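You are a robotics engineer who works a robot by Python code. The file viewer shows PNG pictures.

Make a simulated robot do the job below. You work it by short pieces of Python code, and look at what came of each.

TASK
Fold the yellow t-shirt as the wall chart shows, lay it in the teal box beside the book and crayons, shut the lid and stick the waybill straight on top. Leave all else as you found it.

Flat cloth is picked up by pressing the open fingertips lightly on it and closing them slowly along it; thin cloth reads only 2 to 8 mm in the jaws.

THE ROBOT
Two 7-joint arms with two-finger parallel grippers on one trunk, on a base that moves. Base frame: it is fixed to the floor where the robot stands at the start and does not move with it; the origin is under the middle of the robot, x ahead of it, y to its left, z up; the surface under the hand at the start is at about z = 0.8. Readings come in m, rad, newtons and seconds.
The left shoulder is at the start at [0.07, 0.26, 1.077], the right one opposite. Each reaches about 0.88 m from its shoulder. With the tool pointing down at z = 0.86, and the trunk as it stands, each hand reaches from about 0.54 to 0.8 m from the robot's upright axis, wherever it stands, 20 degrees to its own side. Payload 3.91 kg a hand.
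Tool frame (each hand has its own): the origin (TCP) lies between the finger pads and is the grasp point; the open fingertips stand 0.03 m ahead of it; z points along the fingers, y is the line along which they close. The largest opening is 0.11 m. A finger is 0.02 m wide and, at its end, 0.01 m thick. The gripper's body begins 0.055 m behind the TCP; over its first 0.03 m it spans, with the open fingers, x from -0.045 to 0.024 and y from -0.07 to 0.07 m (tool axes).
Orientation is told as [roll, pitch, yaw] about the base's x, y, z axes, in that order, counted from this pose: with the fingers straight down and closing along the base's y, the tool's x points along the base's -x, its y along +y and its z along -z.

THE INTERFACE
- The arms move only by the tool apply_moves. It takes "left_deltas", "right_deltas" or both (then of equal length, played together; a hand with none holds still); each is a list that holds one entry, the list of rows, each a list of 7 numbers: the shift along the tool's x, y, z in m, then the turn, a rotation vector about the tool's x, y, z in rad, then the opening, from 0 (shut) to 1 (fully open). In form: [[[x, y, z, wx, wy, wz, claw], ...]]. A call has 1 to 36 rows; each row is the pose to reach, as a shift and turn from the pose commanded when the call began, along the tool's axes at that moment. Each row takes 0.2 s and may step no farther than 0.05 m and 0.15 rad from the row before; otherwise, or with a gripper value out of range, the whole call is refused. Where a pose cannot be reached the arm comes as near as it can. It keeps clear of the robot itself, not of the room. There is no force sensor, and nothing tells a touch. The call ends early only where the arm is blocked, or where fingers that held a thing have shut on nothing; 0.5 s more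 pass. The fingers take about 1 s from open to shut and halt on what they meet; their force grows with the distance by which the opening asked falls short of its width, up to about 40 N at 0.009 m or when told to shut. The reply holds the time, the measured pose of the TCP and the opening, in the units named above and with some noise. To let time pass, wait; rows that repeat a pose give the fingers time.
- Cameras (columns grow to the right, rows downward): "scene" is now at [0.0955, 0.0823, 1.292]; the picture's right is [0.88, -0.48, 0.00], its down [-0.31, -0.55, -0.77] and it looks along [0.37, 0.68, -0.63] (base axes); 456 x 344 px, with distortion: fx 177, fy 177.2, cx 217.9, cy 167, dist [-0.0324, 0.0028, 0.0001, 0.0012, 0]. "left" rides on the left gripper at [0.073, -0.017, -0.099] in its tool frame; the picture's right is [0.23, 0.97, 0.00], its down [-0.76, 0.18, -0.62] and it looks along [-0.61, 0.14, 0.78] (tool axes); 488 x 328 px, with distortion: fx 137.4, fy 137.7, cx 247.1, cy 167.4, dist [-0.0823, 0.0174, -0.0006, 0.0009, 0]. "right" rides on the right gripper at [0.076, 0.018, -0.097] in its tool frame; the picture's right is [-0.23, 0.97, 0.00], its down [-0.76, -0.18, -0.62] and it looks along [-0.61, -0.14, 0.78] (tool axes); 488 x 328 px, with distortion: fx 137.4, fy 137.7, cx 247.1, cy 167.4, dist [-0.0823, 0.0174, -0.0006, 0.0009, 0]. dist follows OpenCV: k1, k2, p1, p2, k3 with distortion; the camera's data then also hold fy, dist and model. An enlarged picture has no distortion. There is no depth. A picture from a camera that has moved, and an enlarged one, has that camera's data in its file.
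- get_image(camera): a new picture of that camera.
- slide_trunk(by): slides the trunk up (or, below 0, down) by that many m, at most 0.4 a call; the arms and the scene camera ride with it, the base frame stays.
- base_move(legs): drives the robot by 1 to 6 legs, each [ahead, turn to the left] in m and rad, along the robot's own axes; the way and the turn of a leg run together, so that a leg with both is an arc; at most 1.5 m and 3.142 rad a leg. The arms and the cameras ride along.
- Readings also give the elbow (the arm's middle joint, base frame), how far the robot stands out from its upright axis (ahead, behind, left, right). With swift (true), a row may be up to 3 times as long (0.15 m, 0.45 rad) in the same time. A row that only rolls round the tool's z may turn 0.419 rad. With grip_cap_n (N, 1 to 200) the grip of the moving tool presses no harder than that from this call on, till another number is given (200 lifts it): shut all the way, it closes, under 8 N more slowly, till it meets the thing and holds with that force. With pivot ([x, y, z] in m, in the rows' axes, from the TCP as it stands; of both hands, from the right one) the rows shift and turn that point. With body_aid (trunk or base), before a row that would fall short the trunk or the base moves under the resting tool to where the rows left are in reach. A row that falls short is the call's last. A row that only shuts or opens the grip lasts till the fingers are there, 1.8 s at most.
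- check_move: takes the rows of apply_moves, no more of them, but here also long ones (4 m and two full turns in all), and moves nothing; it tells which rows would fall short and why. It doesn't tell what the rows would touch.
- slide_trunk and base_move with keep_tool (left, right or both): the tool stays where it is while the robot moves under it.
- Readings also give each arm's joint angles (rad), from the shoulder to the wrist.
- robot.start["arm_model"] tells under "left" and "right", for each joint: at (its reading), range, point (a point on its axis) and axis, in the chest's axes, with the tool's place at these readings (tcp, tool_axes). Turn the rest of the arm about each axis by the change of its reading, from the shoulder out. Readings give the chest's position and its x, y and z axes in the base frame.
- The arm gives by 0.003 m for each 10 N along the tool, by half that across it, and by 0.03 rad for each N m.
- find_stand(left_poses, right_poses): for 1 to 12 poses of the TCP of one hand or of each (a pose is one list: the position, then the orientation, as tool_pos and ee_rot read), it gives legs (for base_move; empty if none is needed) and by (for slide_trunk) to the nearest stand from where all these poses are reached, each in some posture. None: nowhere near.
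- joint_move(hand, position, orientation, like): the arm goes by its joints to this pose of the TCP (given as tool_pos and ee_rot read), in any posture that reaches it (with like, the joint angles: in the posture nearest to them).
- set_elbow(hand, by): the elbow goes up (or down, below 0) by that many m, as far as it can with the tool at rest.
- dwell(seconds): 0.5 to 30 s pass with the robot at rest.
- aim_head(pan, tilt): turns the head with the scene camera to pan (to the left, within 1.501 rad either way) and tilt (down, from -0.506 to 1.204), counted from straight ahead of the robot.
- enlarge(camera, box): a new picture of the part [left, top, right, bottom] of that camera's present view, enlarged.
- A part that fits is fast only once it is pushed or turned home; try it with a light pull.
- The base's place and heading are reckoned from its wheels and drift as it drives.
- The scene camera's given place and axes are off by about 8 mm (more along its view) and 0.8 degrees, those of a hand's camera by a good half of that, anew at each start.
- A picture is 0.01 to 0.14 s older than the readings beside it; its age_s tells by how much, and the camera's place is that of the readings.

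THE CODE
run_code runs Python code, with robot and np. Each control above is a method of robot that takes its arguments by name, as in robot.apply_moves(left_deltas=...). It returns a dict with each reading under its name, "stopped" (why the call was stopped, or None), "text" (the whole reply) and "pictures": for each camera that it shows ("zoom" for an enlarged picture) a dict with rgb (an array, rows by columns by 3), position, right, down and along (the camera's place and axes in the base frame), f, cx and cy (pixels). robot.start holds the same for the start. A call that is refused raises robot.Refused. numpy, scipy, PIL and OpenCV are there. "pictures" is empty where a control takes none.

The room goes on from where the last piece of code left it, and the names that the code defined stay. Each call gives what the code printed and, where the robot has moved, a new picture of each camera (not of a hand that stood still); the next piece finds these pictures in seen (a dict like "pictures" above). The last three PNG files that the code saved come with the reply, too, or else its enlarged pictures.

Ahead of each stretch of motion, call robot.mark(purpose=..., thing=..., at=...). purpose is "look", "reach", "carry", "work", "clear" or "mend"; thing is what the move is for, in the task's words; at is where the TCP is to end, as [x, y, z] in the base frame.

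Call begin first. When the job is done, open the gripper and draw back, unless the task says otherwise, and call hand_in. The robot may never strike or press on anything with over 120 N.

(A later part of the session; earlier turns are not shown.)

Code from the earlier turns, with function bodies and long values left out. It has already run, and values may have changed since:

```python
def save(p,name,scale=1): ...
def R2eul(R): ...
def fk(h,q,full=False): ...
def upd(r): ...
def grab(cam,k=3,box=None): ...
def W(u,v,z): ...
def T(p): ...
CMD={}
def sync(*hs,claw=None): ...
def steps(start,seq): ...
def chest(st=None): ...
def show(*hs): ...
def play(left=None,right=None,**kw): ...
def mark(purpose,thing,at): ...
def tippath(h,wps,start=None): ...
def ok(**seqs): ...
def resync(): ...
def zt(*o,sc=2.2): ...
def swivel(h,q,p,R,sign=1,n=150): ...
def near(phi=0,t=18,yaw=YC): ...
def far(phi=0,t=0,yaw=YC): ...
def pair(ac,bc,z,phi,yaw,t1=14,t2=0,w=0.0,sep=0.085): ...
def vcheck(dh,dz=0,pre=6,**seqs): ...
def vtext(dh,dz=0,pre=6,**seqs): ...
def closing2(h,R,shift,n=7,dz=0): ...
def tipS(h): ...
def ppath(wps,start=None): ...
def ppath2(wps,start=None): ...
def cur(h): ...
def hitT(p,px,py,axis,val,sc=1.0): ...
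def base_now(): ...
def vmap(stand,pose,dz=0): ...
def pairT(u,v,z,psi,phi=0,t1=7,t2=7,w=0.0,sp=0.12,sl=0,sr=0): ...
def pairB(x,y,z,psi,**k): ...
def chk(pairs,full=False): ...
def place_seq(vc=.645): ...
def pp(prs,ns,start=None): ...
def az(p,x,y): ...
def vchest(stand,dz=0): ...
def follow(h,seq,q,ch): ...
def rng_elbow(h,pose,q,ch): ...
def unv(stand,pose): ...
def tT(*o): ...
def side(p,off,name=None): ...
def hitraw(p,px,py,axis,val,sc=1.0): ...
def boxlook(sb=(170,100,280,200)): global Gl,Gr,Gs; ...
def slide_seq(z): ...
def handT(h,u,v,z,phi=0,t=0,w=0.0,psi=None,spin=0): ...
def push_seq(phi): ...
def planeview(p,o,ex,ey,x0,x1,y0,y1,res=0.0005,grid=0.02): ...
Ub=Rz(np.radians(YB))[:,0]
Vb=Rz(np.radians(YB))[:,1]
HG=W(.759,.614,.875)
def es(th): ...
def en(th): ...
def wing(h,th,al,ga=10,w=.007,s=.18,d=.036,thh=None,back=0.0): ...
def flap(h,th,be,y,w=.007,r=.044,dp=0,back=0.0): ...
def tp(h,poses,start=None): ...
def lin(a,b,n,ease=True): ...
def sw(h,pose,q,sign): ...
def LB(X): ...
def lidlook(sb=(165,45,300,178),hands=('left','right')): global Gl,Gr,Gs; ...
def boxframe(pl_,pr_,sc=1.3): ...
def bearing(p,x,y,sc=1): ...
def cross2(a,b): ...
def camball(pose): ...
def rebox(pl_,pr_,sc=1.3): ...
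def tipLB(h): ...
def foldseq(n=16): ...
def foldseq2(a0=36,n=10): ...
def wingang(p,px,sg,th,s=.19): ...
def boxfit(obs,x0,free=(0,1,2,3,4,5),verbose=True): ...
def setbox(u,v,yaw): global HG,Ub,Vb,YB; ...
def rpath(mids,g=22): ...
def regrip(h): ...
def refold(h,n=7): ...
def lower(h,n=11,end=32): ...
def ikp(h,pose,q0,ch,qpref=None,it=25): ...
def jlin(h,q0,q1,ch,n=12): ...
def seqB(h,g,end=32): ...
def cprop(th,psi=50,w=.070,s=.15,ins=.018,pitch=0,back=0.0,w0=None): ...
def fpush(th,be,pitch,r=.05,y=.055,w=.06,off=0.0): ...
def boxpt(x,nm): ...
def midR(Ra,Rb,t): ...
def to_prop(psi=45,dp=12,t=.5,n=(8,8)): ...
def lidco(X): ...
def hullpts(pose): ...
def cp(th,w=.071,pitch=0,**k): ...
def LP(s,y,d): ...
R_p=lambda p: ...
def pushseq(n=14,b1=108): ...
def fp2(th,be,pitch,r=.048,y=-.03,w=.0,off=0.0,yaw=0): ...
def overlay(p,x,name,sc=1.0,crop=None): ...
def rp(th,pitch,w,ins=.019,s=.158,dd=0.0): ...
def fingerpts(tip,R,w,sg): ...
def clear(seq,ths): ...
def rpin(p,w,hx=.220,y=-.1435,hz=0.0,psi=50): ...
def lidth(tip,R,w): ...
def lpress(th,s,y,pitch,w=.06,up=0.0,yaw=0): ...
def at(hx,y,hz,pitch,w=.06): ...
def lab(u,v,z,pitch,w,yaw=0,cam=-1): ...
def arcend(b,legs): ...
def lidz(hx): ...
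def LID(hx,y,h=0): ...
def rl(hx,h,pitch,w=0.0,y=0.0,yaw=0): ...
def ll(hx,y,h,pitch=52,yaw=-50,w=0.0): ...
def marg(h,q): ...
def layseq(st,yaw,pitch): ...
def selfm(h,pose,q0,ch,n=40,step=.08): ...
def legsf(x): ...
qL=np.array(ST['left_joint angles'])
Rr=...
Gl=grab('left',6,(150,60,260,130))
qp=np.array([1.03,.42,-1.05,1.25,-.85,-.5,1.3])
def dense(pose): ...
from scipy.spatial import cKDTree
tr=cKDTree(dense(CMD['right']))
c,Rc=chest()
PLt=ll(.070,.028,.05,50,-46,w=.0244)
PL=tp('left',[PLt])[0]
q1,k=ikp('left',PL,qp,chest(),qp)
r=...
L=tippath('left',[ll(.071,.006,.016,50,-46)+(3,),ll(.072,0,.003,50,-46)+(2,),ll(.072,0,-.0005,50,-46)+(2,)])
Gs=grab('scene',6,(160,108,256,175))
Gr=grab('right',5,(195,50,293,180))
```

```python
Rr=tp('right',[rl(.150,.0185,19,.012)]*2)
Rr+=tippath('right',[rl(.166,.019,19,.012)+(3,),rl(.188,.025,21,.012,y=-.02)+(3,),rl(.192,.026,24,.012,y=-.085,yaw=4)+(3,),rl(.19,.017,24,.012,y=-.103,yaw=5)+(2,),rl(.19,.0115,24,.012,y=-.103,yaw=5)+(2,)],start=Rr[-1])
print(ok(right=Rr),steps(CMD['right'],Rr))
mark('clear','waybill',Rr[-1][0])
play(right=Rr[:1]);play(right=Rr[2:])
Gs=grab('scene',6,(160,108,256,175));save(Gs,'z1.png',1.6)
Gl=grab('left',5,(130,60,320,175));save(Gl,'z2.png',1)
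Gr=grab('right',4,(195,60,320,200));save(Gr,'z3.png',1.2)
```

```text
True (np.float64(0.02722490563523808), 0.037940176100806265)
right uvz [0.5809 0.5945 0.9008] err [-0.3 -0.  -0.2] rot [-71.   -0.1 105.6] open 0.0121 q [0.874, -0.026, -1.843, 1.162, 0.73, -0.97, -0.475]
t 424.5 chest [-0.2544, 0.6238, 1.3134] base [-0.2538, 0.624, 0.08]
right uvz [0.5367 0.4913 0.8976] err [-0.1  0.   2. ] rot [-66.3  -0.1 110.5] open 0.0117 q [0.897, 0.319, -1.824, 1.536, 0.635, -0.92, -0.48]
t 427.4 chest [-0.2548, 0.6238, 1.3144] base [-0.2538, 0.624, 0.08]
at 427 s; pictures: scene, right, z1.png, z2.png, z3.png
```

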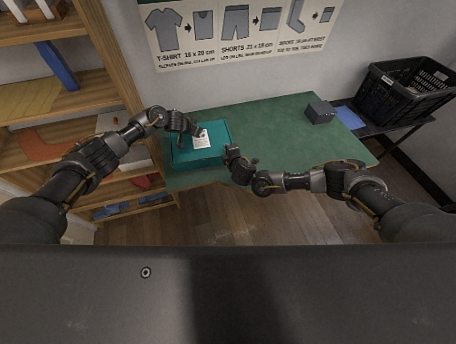

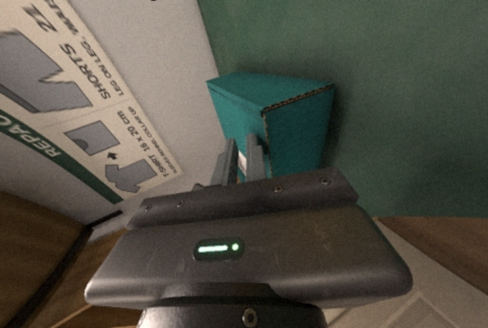

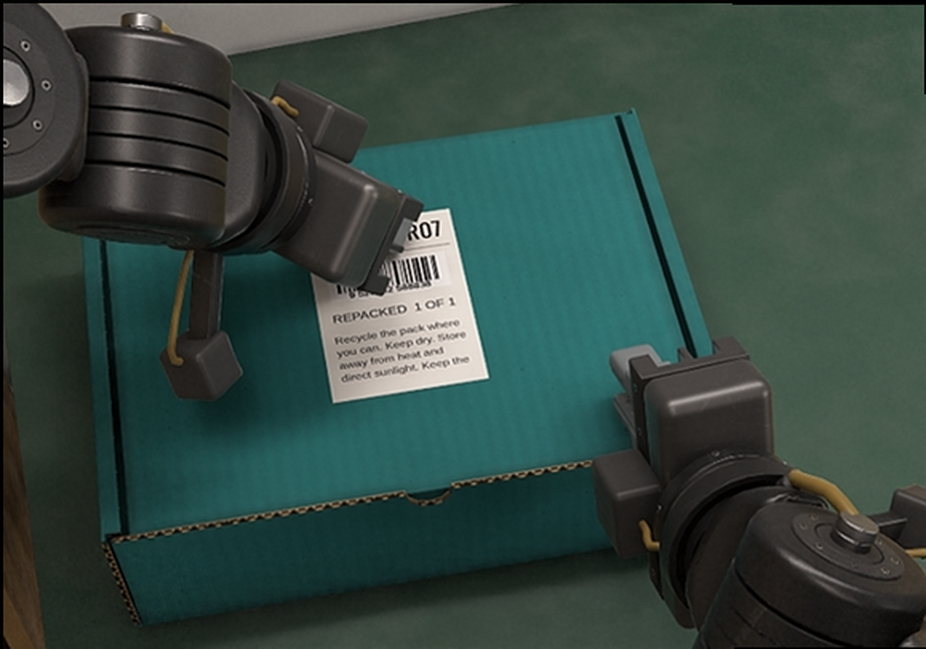

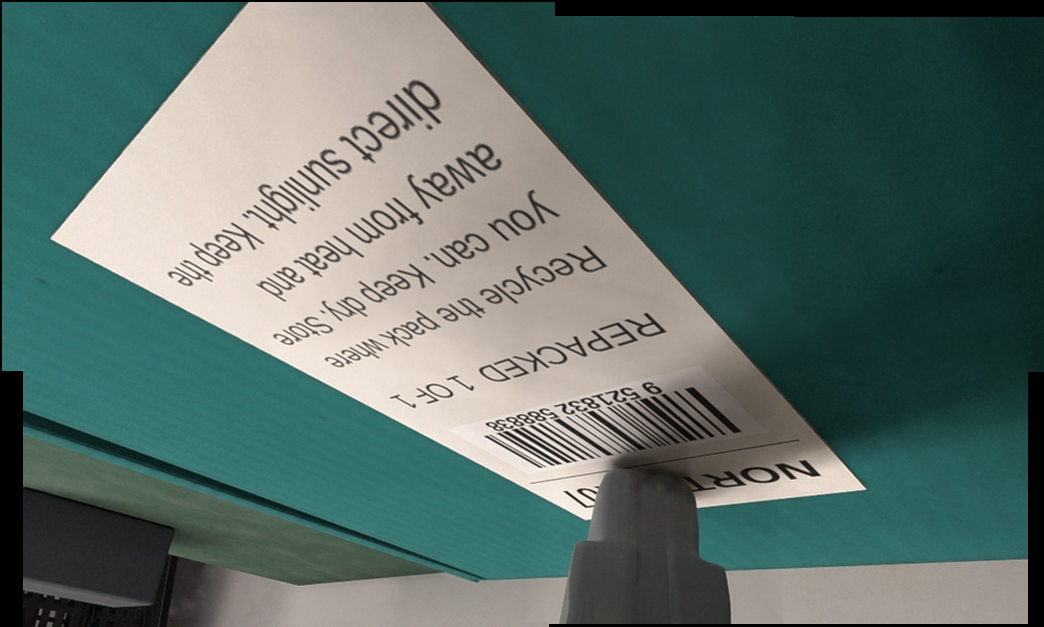

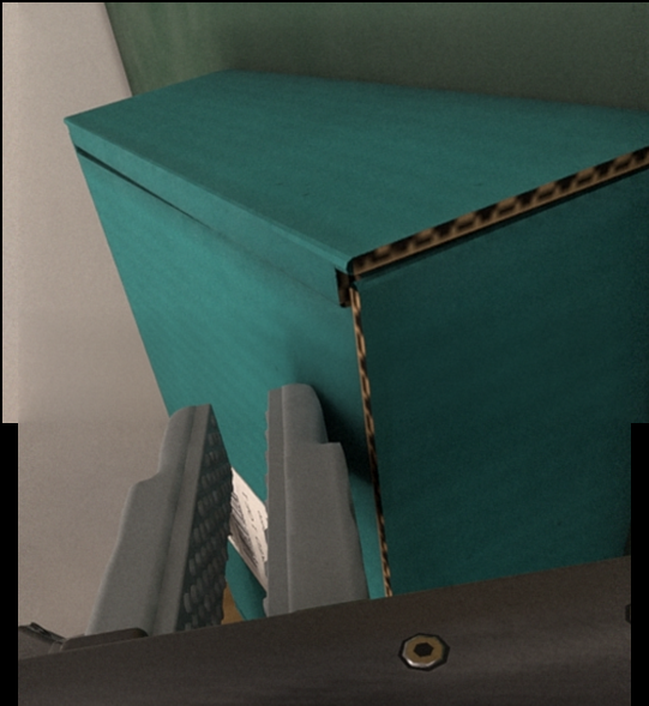

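```python
def boxco(t): X=W(*t)-HG;return np.round([-X@Ub,X@Vb],4)
for n,px,py in(('NL',332,403),('NR',489,378),('FR',452,208),('boxFL',102,543),('boxBR',633,108)): print(n,boxco(hitT(Gs,px,py,2,.8735,1.6)))
for n,px,py in(('NR',50,238),('FL',866,489)): print(n,boxco(hitT(Gl,px,py,2,.8735,1)))
L1=tp('left',[ll(hx,0,-.0005,50,-46) for hx in lin(.072,.161,9)])
L2=tippath('left',[ll(.160,0,.006,50,-30,w=.02)+(3,),ll(.158,0,.004,50,-16,w=.036)+(3,),ll(.157,0,-.0008,50,-14,w=.036)+(2,)],start=L1[-1])
L3=tp('left',[ll(hx,0,-.0008,50,-14,w=.036) for hx in lin(.157,.064,9)])
R1=tp('right',[rl(.19,.010,24,.012,y=-.103,yaw=5)])
print(ok(left=L1+L2+L3,right=R1*26))
tr=cKDTree(dense(R1[0]));print([round(float(tr.query(dense(p))[0].min()),3) for p in(L1[-1],L2[2],L2[-1])])
mark('work','waybill',L1[-1][0])
play(left=L1,right=R1)
Gs=grab('scene',6,(160,108,256,175));save(Gs,'z1.png',1.6)
Gl=grab('left',4,(130,70,360,175));save(Gl,'z2.png',1)
```

```text
NL [0.1704 0.036 ]
NR [ 0.1704 -0.0402]
FR [ 0.0552 -0.0412]
boxFL [0.2302 0.148 ]
boxBR [ 0.0006 -0.1486]
NR [ 0.1667 -0.036 ]
FL [0.0512 0.0361]
True
[0.033, 0.027, 0.013]
left uvz [0.5901 0.6026 0.9025] err [-0.5 -0.   1.4] rot [  0.5 -40.3 -30.5] open 0.0 q [0.871, 0.417, -1.122, 1.478, -0.724, -0.672, 1.323]
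right uvz [0.5365 0.4913 0.8972] err [-0.3  0.1  3.1] rot [-66.5  -0.2 110.5] open 0.0114 q [0.895, 0.318, -1.826, 1.532, 0.642, -0.916, -0.483]
t 429.7 chest [-0.2551, 0.6239, 1.3144] base [-0.2538, 0.624, 0.08]
at 430 s; pictures: scene, left, z1.png, z2.png
```

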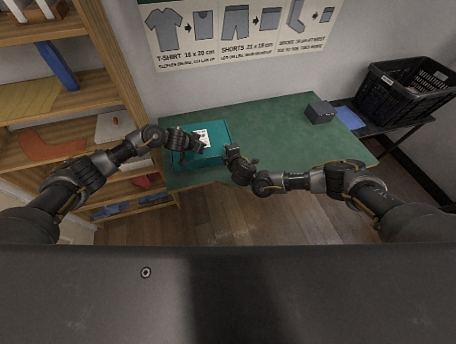

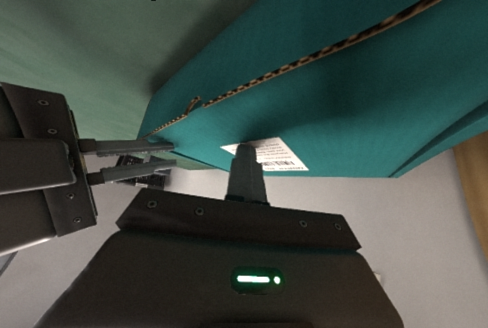

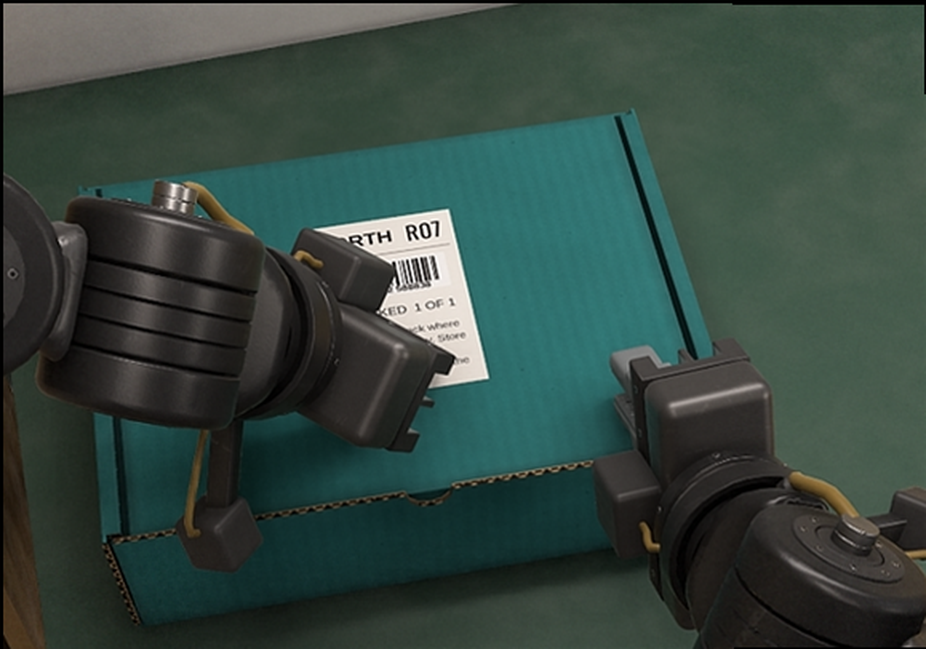

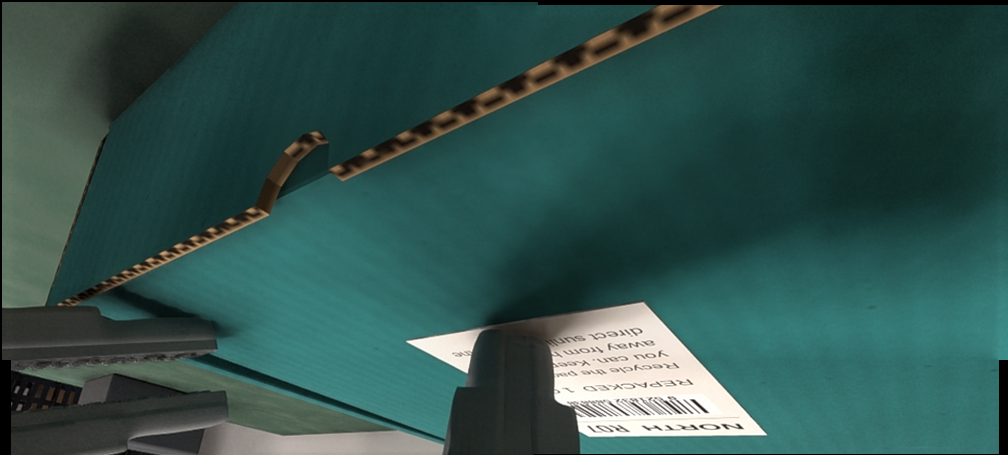

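```python
L2=tippath('left',[ll(.159,0,.006,50,-36,w=.018)+(2,),ll(.157,0,.005,50,-21,w=.038)+(3,),ll(.156,0,-.0012,50,-20,w=.038)+(2,)])
L3=tp('left',[ll(hx,0,-.0012,50,-20,w=.038) for hx in lin(.156,.062,9)])
L4=tippath('left',[ll(.066,.002,.02,50,-20,w=.045)+(2,),ll(.16,.07,.10,48,-22,w=.09)+(5,),ll(.25,.13,.15,45,-24,w=.11)+(5,)],start=L3[-1])
R4=[CMD['right']]+tippath('right',[rl(.197,.035,24,.016,y=-.106,yaw=5)+(2,),rl(.245,.09,24,.06,y=-.16,yaw=10)+(4,),rl(.28,.14,24,.11,y=-.23,yaw=15)+(5,)])
print(ok(left=L2+L3+L4,right=[CMD['right']]*16+R4),steps(CMD['left'],L2+L3+L4),steps(CMD['right'],R4))
mark('work','waybill',L3[-1][0])
play(left=L2+L3)
Gs=grab('scene',6,(160,108,256,175));save(Gs,'z1.png',1.6)
Gl=grab('left',4,(130,10,360,175));save(Gl,'z2.png',1)
```

```text
True (np.float64(0.033853167592533824), 0.10331546721575624) (np.float64(0.02659259761441718), 0.028780803910082073)
left uvz [0.6859 0.5931 0.9043] err [-0.4 -0.1  1.8] rot [  0.2 -40.1  -4.6] open 0.0378 q [0.956, 0.22, -1.089, 1.08, -0.583, -0.831, 1.435]
t 433.2 chest [-0.2553, 0.624, 1.3144] base [-0.2538, 0.624, 0.08]
at 433 s; pictures: scene, left, z1.png, z2.png
```

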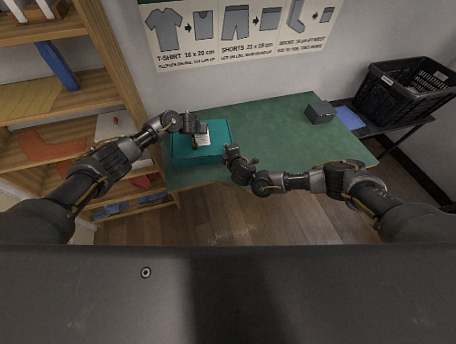

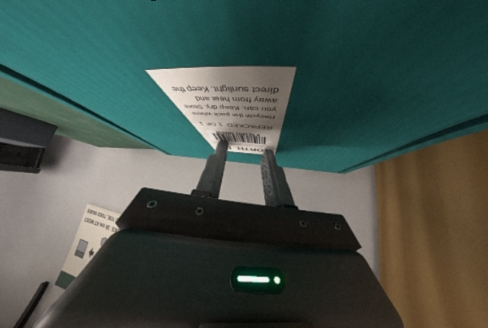

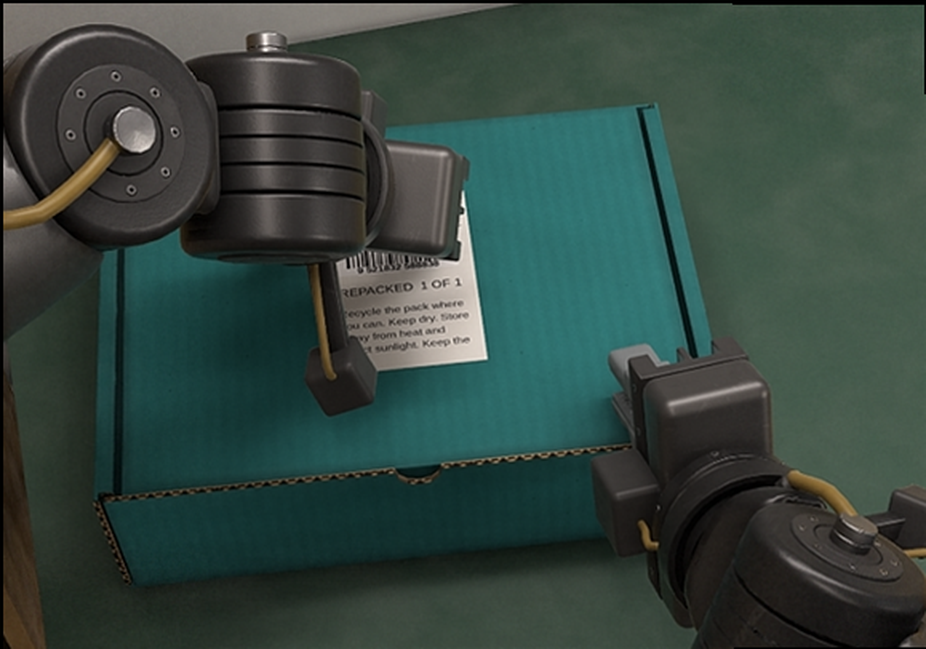

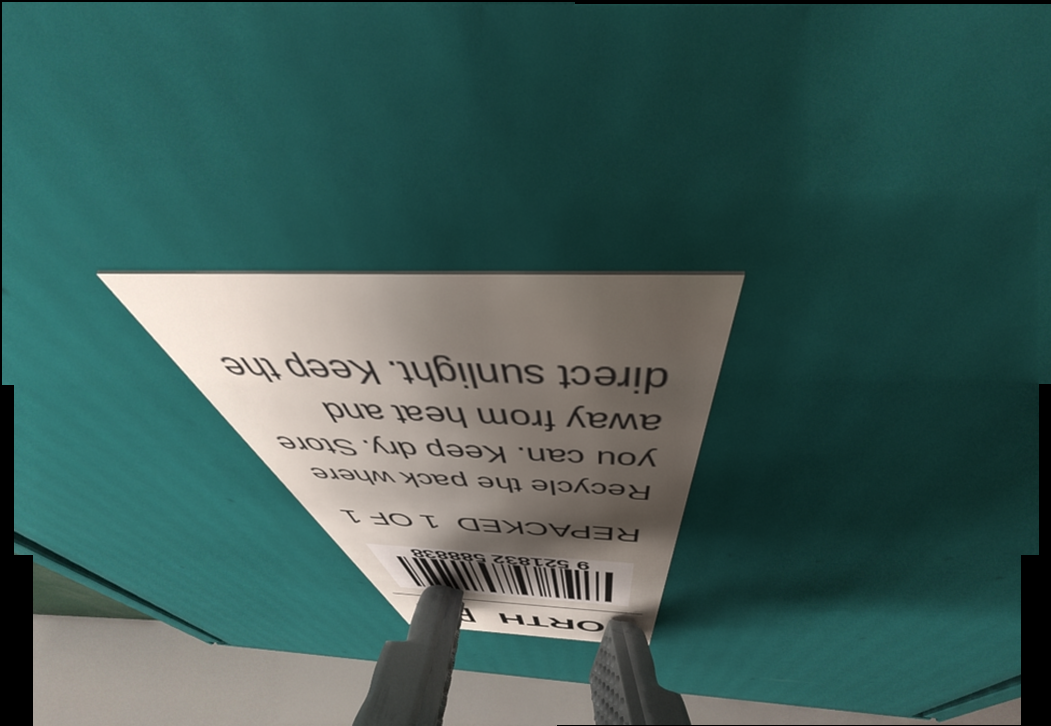

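```python
obs=[(Gs,'frontL',94,503,1.6),(Gs,'hingeR',640,107,1.6),(Gs,'notchL',419,482,1.6),(Gl,'hingeR',223,641,1),(Gl,'hingeL',916,717,1)]
xb=boxfit(obs,[.77,.57,-7,0,88,88,90],free=(0,1,2))
old=(HG.copy(),Ub.copy());setbox(*xb[:3])
for n,px,py in(('NR',96,272),('NL',745,272),('FL',652,640)): print(n,boxco(hitT(Gl,px,py,2,.874,1)))
p,R,c=CMD['left'];t=p+.03*R[:,2]+.0095*R[:,0]
for s in(1,-1): print('finger',boxco(T(t+s*.0235*R[:,1])))
L=tippath('left',[ll(.070,.002,.006,50,-10,w=.038)+(2,),ll(.0605,0,.004,50,-6,w=.038)+(2,),ll(.060,0,-.0012,50,-6,w=.038)+(2,)])
L4=tippath('left',[ll(.064,.002,.02,50,-6,w=.045)+(2,),ll(.16,.06,.10,48,-12,w=.09)+(5,),ll(.26,.12,.15,45,-18,w=.11)+(5,)],start=L[-1])
print(ok(left=L+L4,right=[CMD['right']]*6+R4),steps(CMD['left'],L+L4))
print(T(L4[-1][0]),T(R4[-1][0]))
```

```text
fit [ 0.7689  0.571  -7.2263  0.     88.     88.     90.    ] res mm [ 0.6 -0.6 -0.8 -0.  -0.4 -0.3 -0.1 -0.7 -0.  -1.6]
NR [ 0.1625 -0.0367]
NL [0.1638 0.0367]
FL [0.0541 0.0385]
finger [0.0668 0.031 ]
finger [ 0.0795 -0.0142]
True (np.float64(0.03311208311804715), 0.05399882264011957)
[0.5129 0.7289 1.0483] [0.441  0.3643 1.0222]
at 433 s; pictures: scene
```

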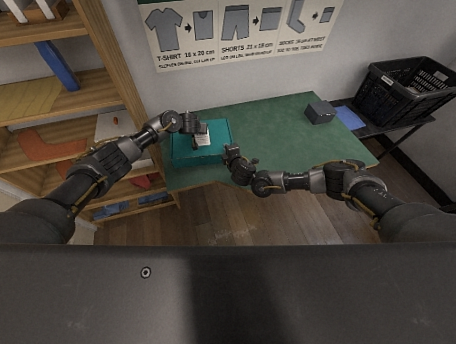

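```python
mark('work','waybill',L[-1][0])
play(left=L)
Gl=grab('left',6,(190,110,310,170));save(Gl,'z3.png',1.3)
mark('clear','teal box',L4[-1][0])
play(left=L4,right=R4,grip_cap_n=200)
Gs=grab('scene',6,(160,104,256,175));save(Gs,'z1.png',1.6)
Gl=grab('left',3,(20,0,345,150));save(Gl,'z2.png',1)
```

```text
left uvz [0.698  0.5811 0.9046] err [ 0.4 -0.2  2. ] rot [ -0.4 -40.2   5.3] open 0.0381 q [0.972, 0.133, -1.077, 0.967, -0.508, -0.922, 1.484]
t 434.7 chest [-0.2547, 0.6241, 1.3145] base [-0.2538, 0.624, 0.08]
left uvz [0.514  0.7294 1.0477] err [ 1.1  0.4 -0.6] rot [ -0.1 -45.2  -6.5] open 0.11 q [1.347, 0.646, -1.494, 2.264, -1.457, -0.951, 2.889]
right uvz [0.4417 0.365  1.0217] err [ 0.7  0.7 -0.5] rot [-65.7   0.  120.4] open 0.11 q [1.131, 0.887, -1.869, 2.159, 0.4, -0.833, -0.407]
t 437.8 chest [-0.2532, 0.624, 1.3153] base [-0.2538, 0.624, 0.08]
at 438 s; pictures: scene, right, left, z3.png, z1.png, z2.png
```

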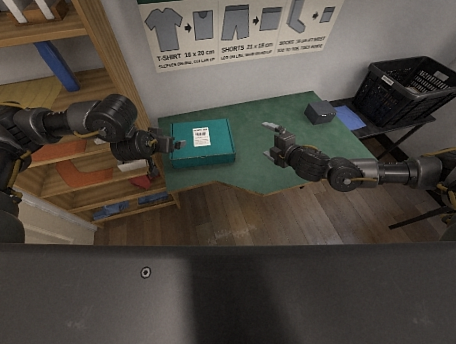

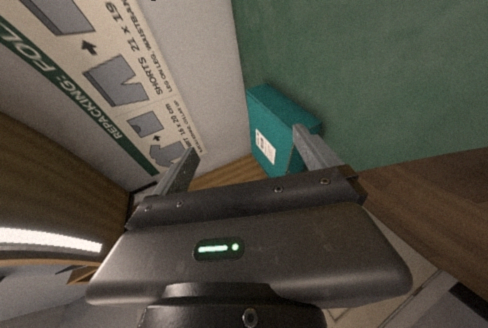

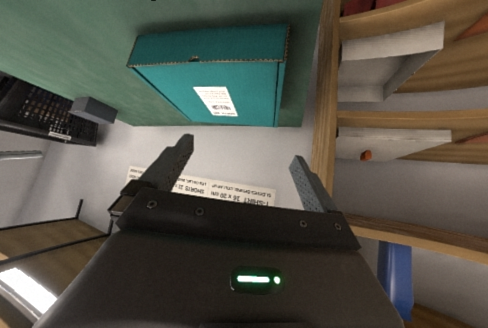

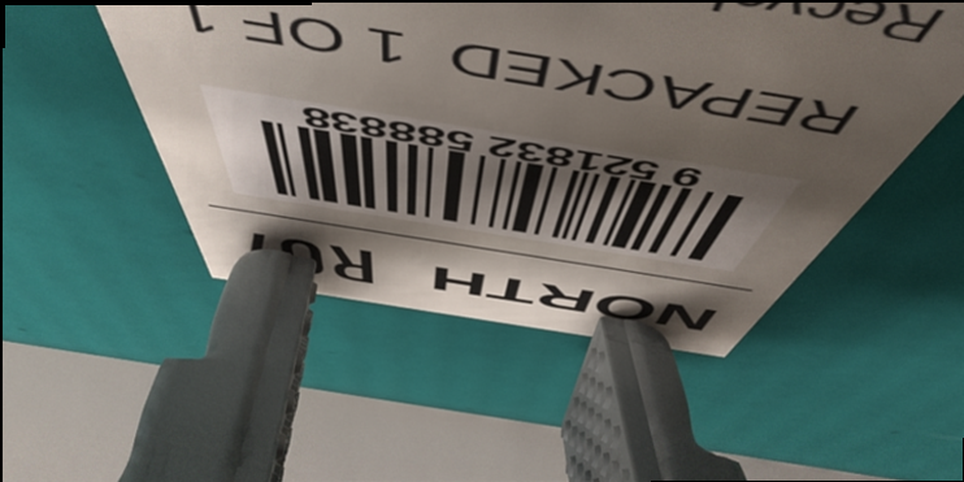

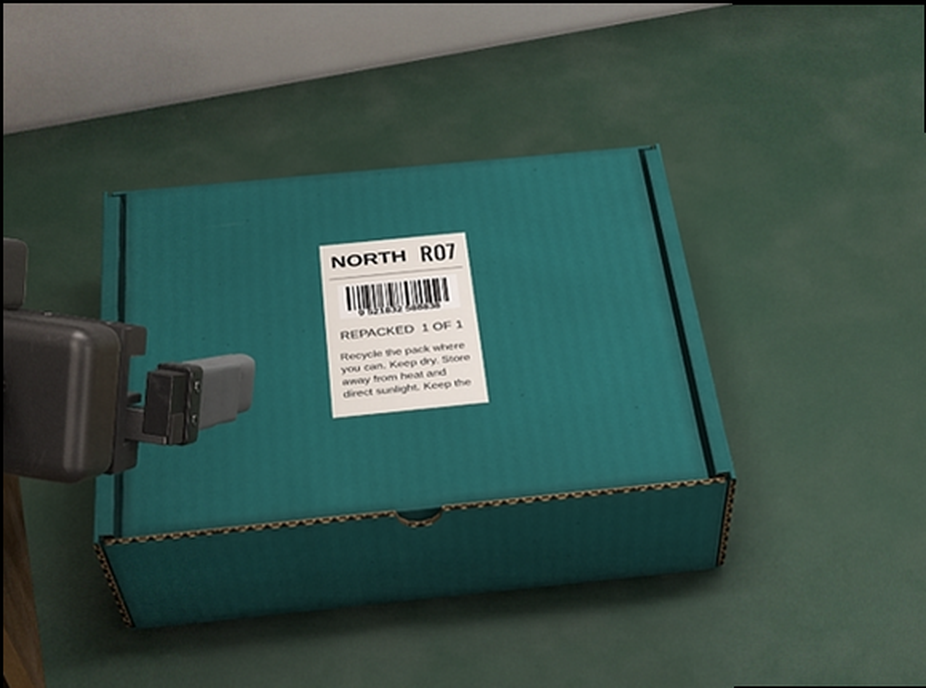

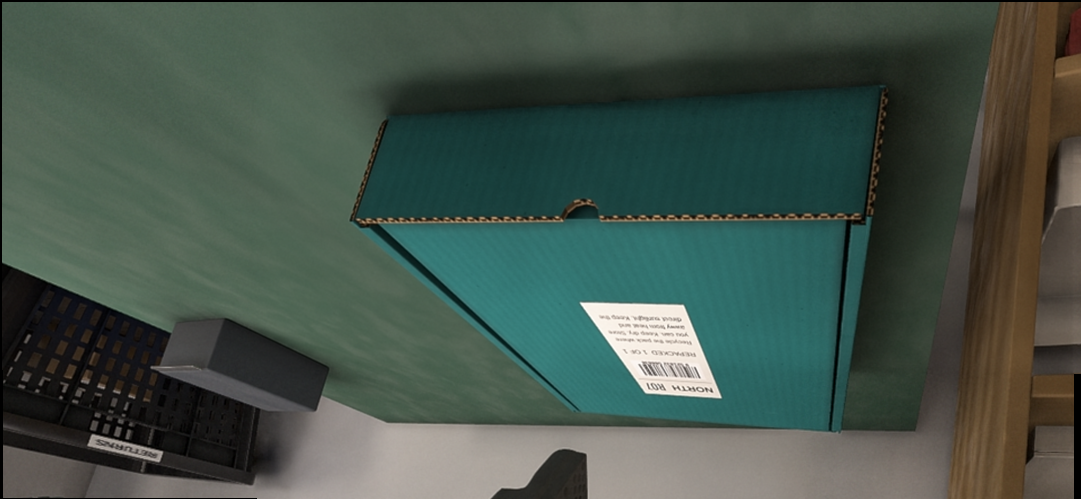

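```python
g=lambda px,py:hitT(Gs,px,py,2,.874,1.6)[:2]
FL_,FR_,NL_,NR_=g(319,246),g(465,233),g(333,418),g(490,403)
bFL,bFR,bBL,bBR=g(94,543),g(736,477),g(105,193),g(661,145)
ang=lambda a,b:np.degrees(np.arctan2(*(b-a)[::-1]))
print('label',ang((NL_+NR_)/2,(FL_+FR_)/2).round(2),(ang(NR_,NL_)-90).round(2),'box',ang((bFL+bFR)/2,(bBL+bBR)/2).round(2),(ang(bFR,bFL)-90).round(2))
print('centres',((FL_+FR_+NL_+NR_)/4).round(3),((bFL+bFR+bBL+bBR)/4).round(3),'size',np.linalg.norm(FL_-NL_).round(3),np.linalg.norm(NR_-NL_).round(3))
Ga=grab('scene',3,(0,30,456,245));save(Ga,'z1.png',1)
```

```text
label -6.48 -6.84 box -7.19 -7.13
centres [0.658 0.583] [0.655 0.584] size 0.116 0.076
at 438 s; pictures: z1.png
```

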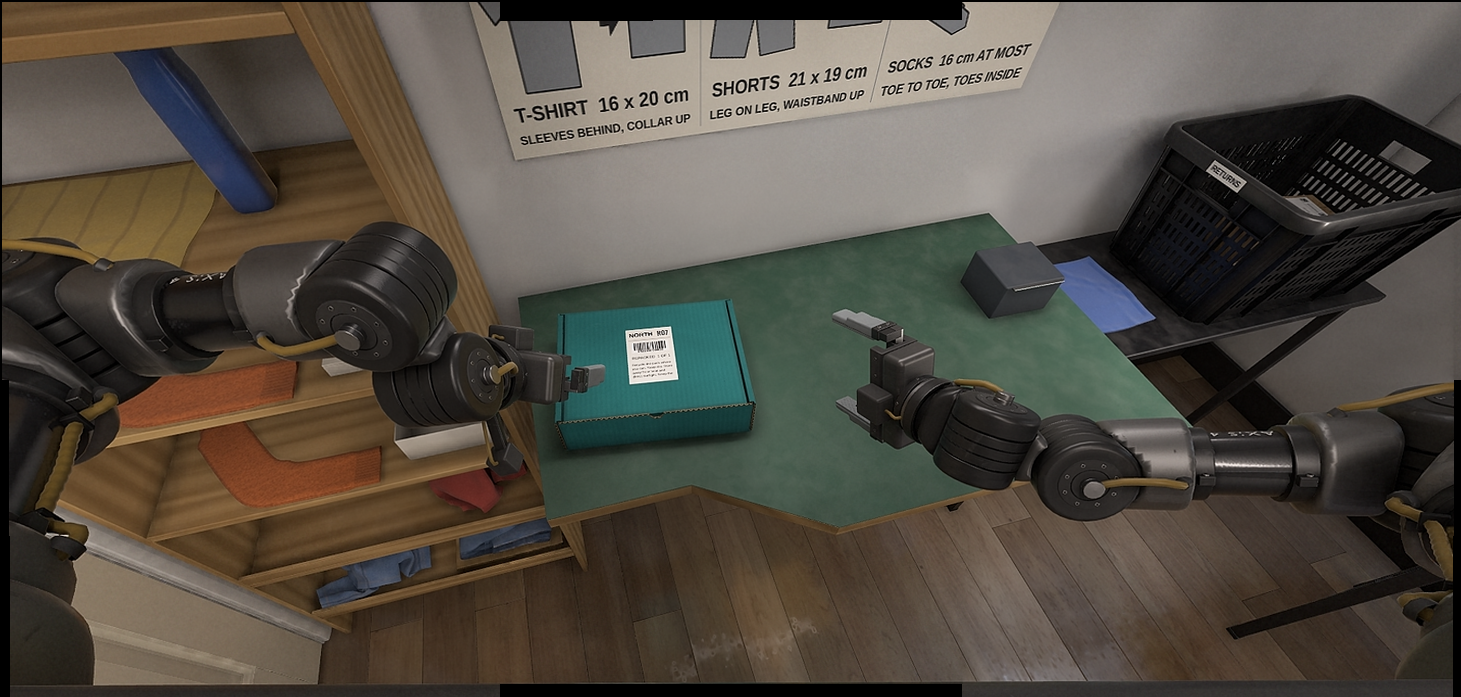

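Request:
hand_in()

```text
Handed in.
```

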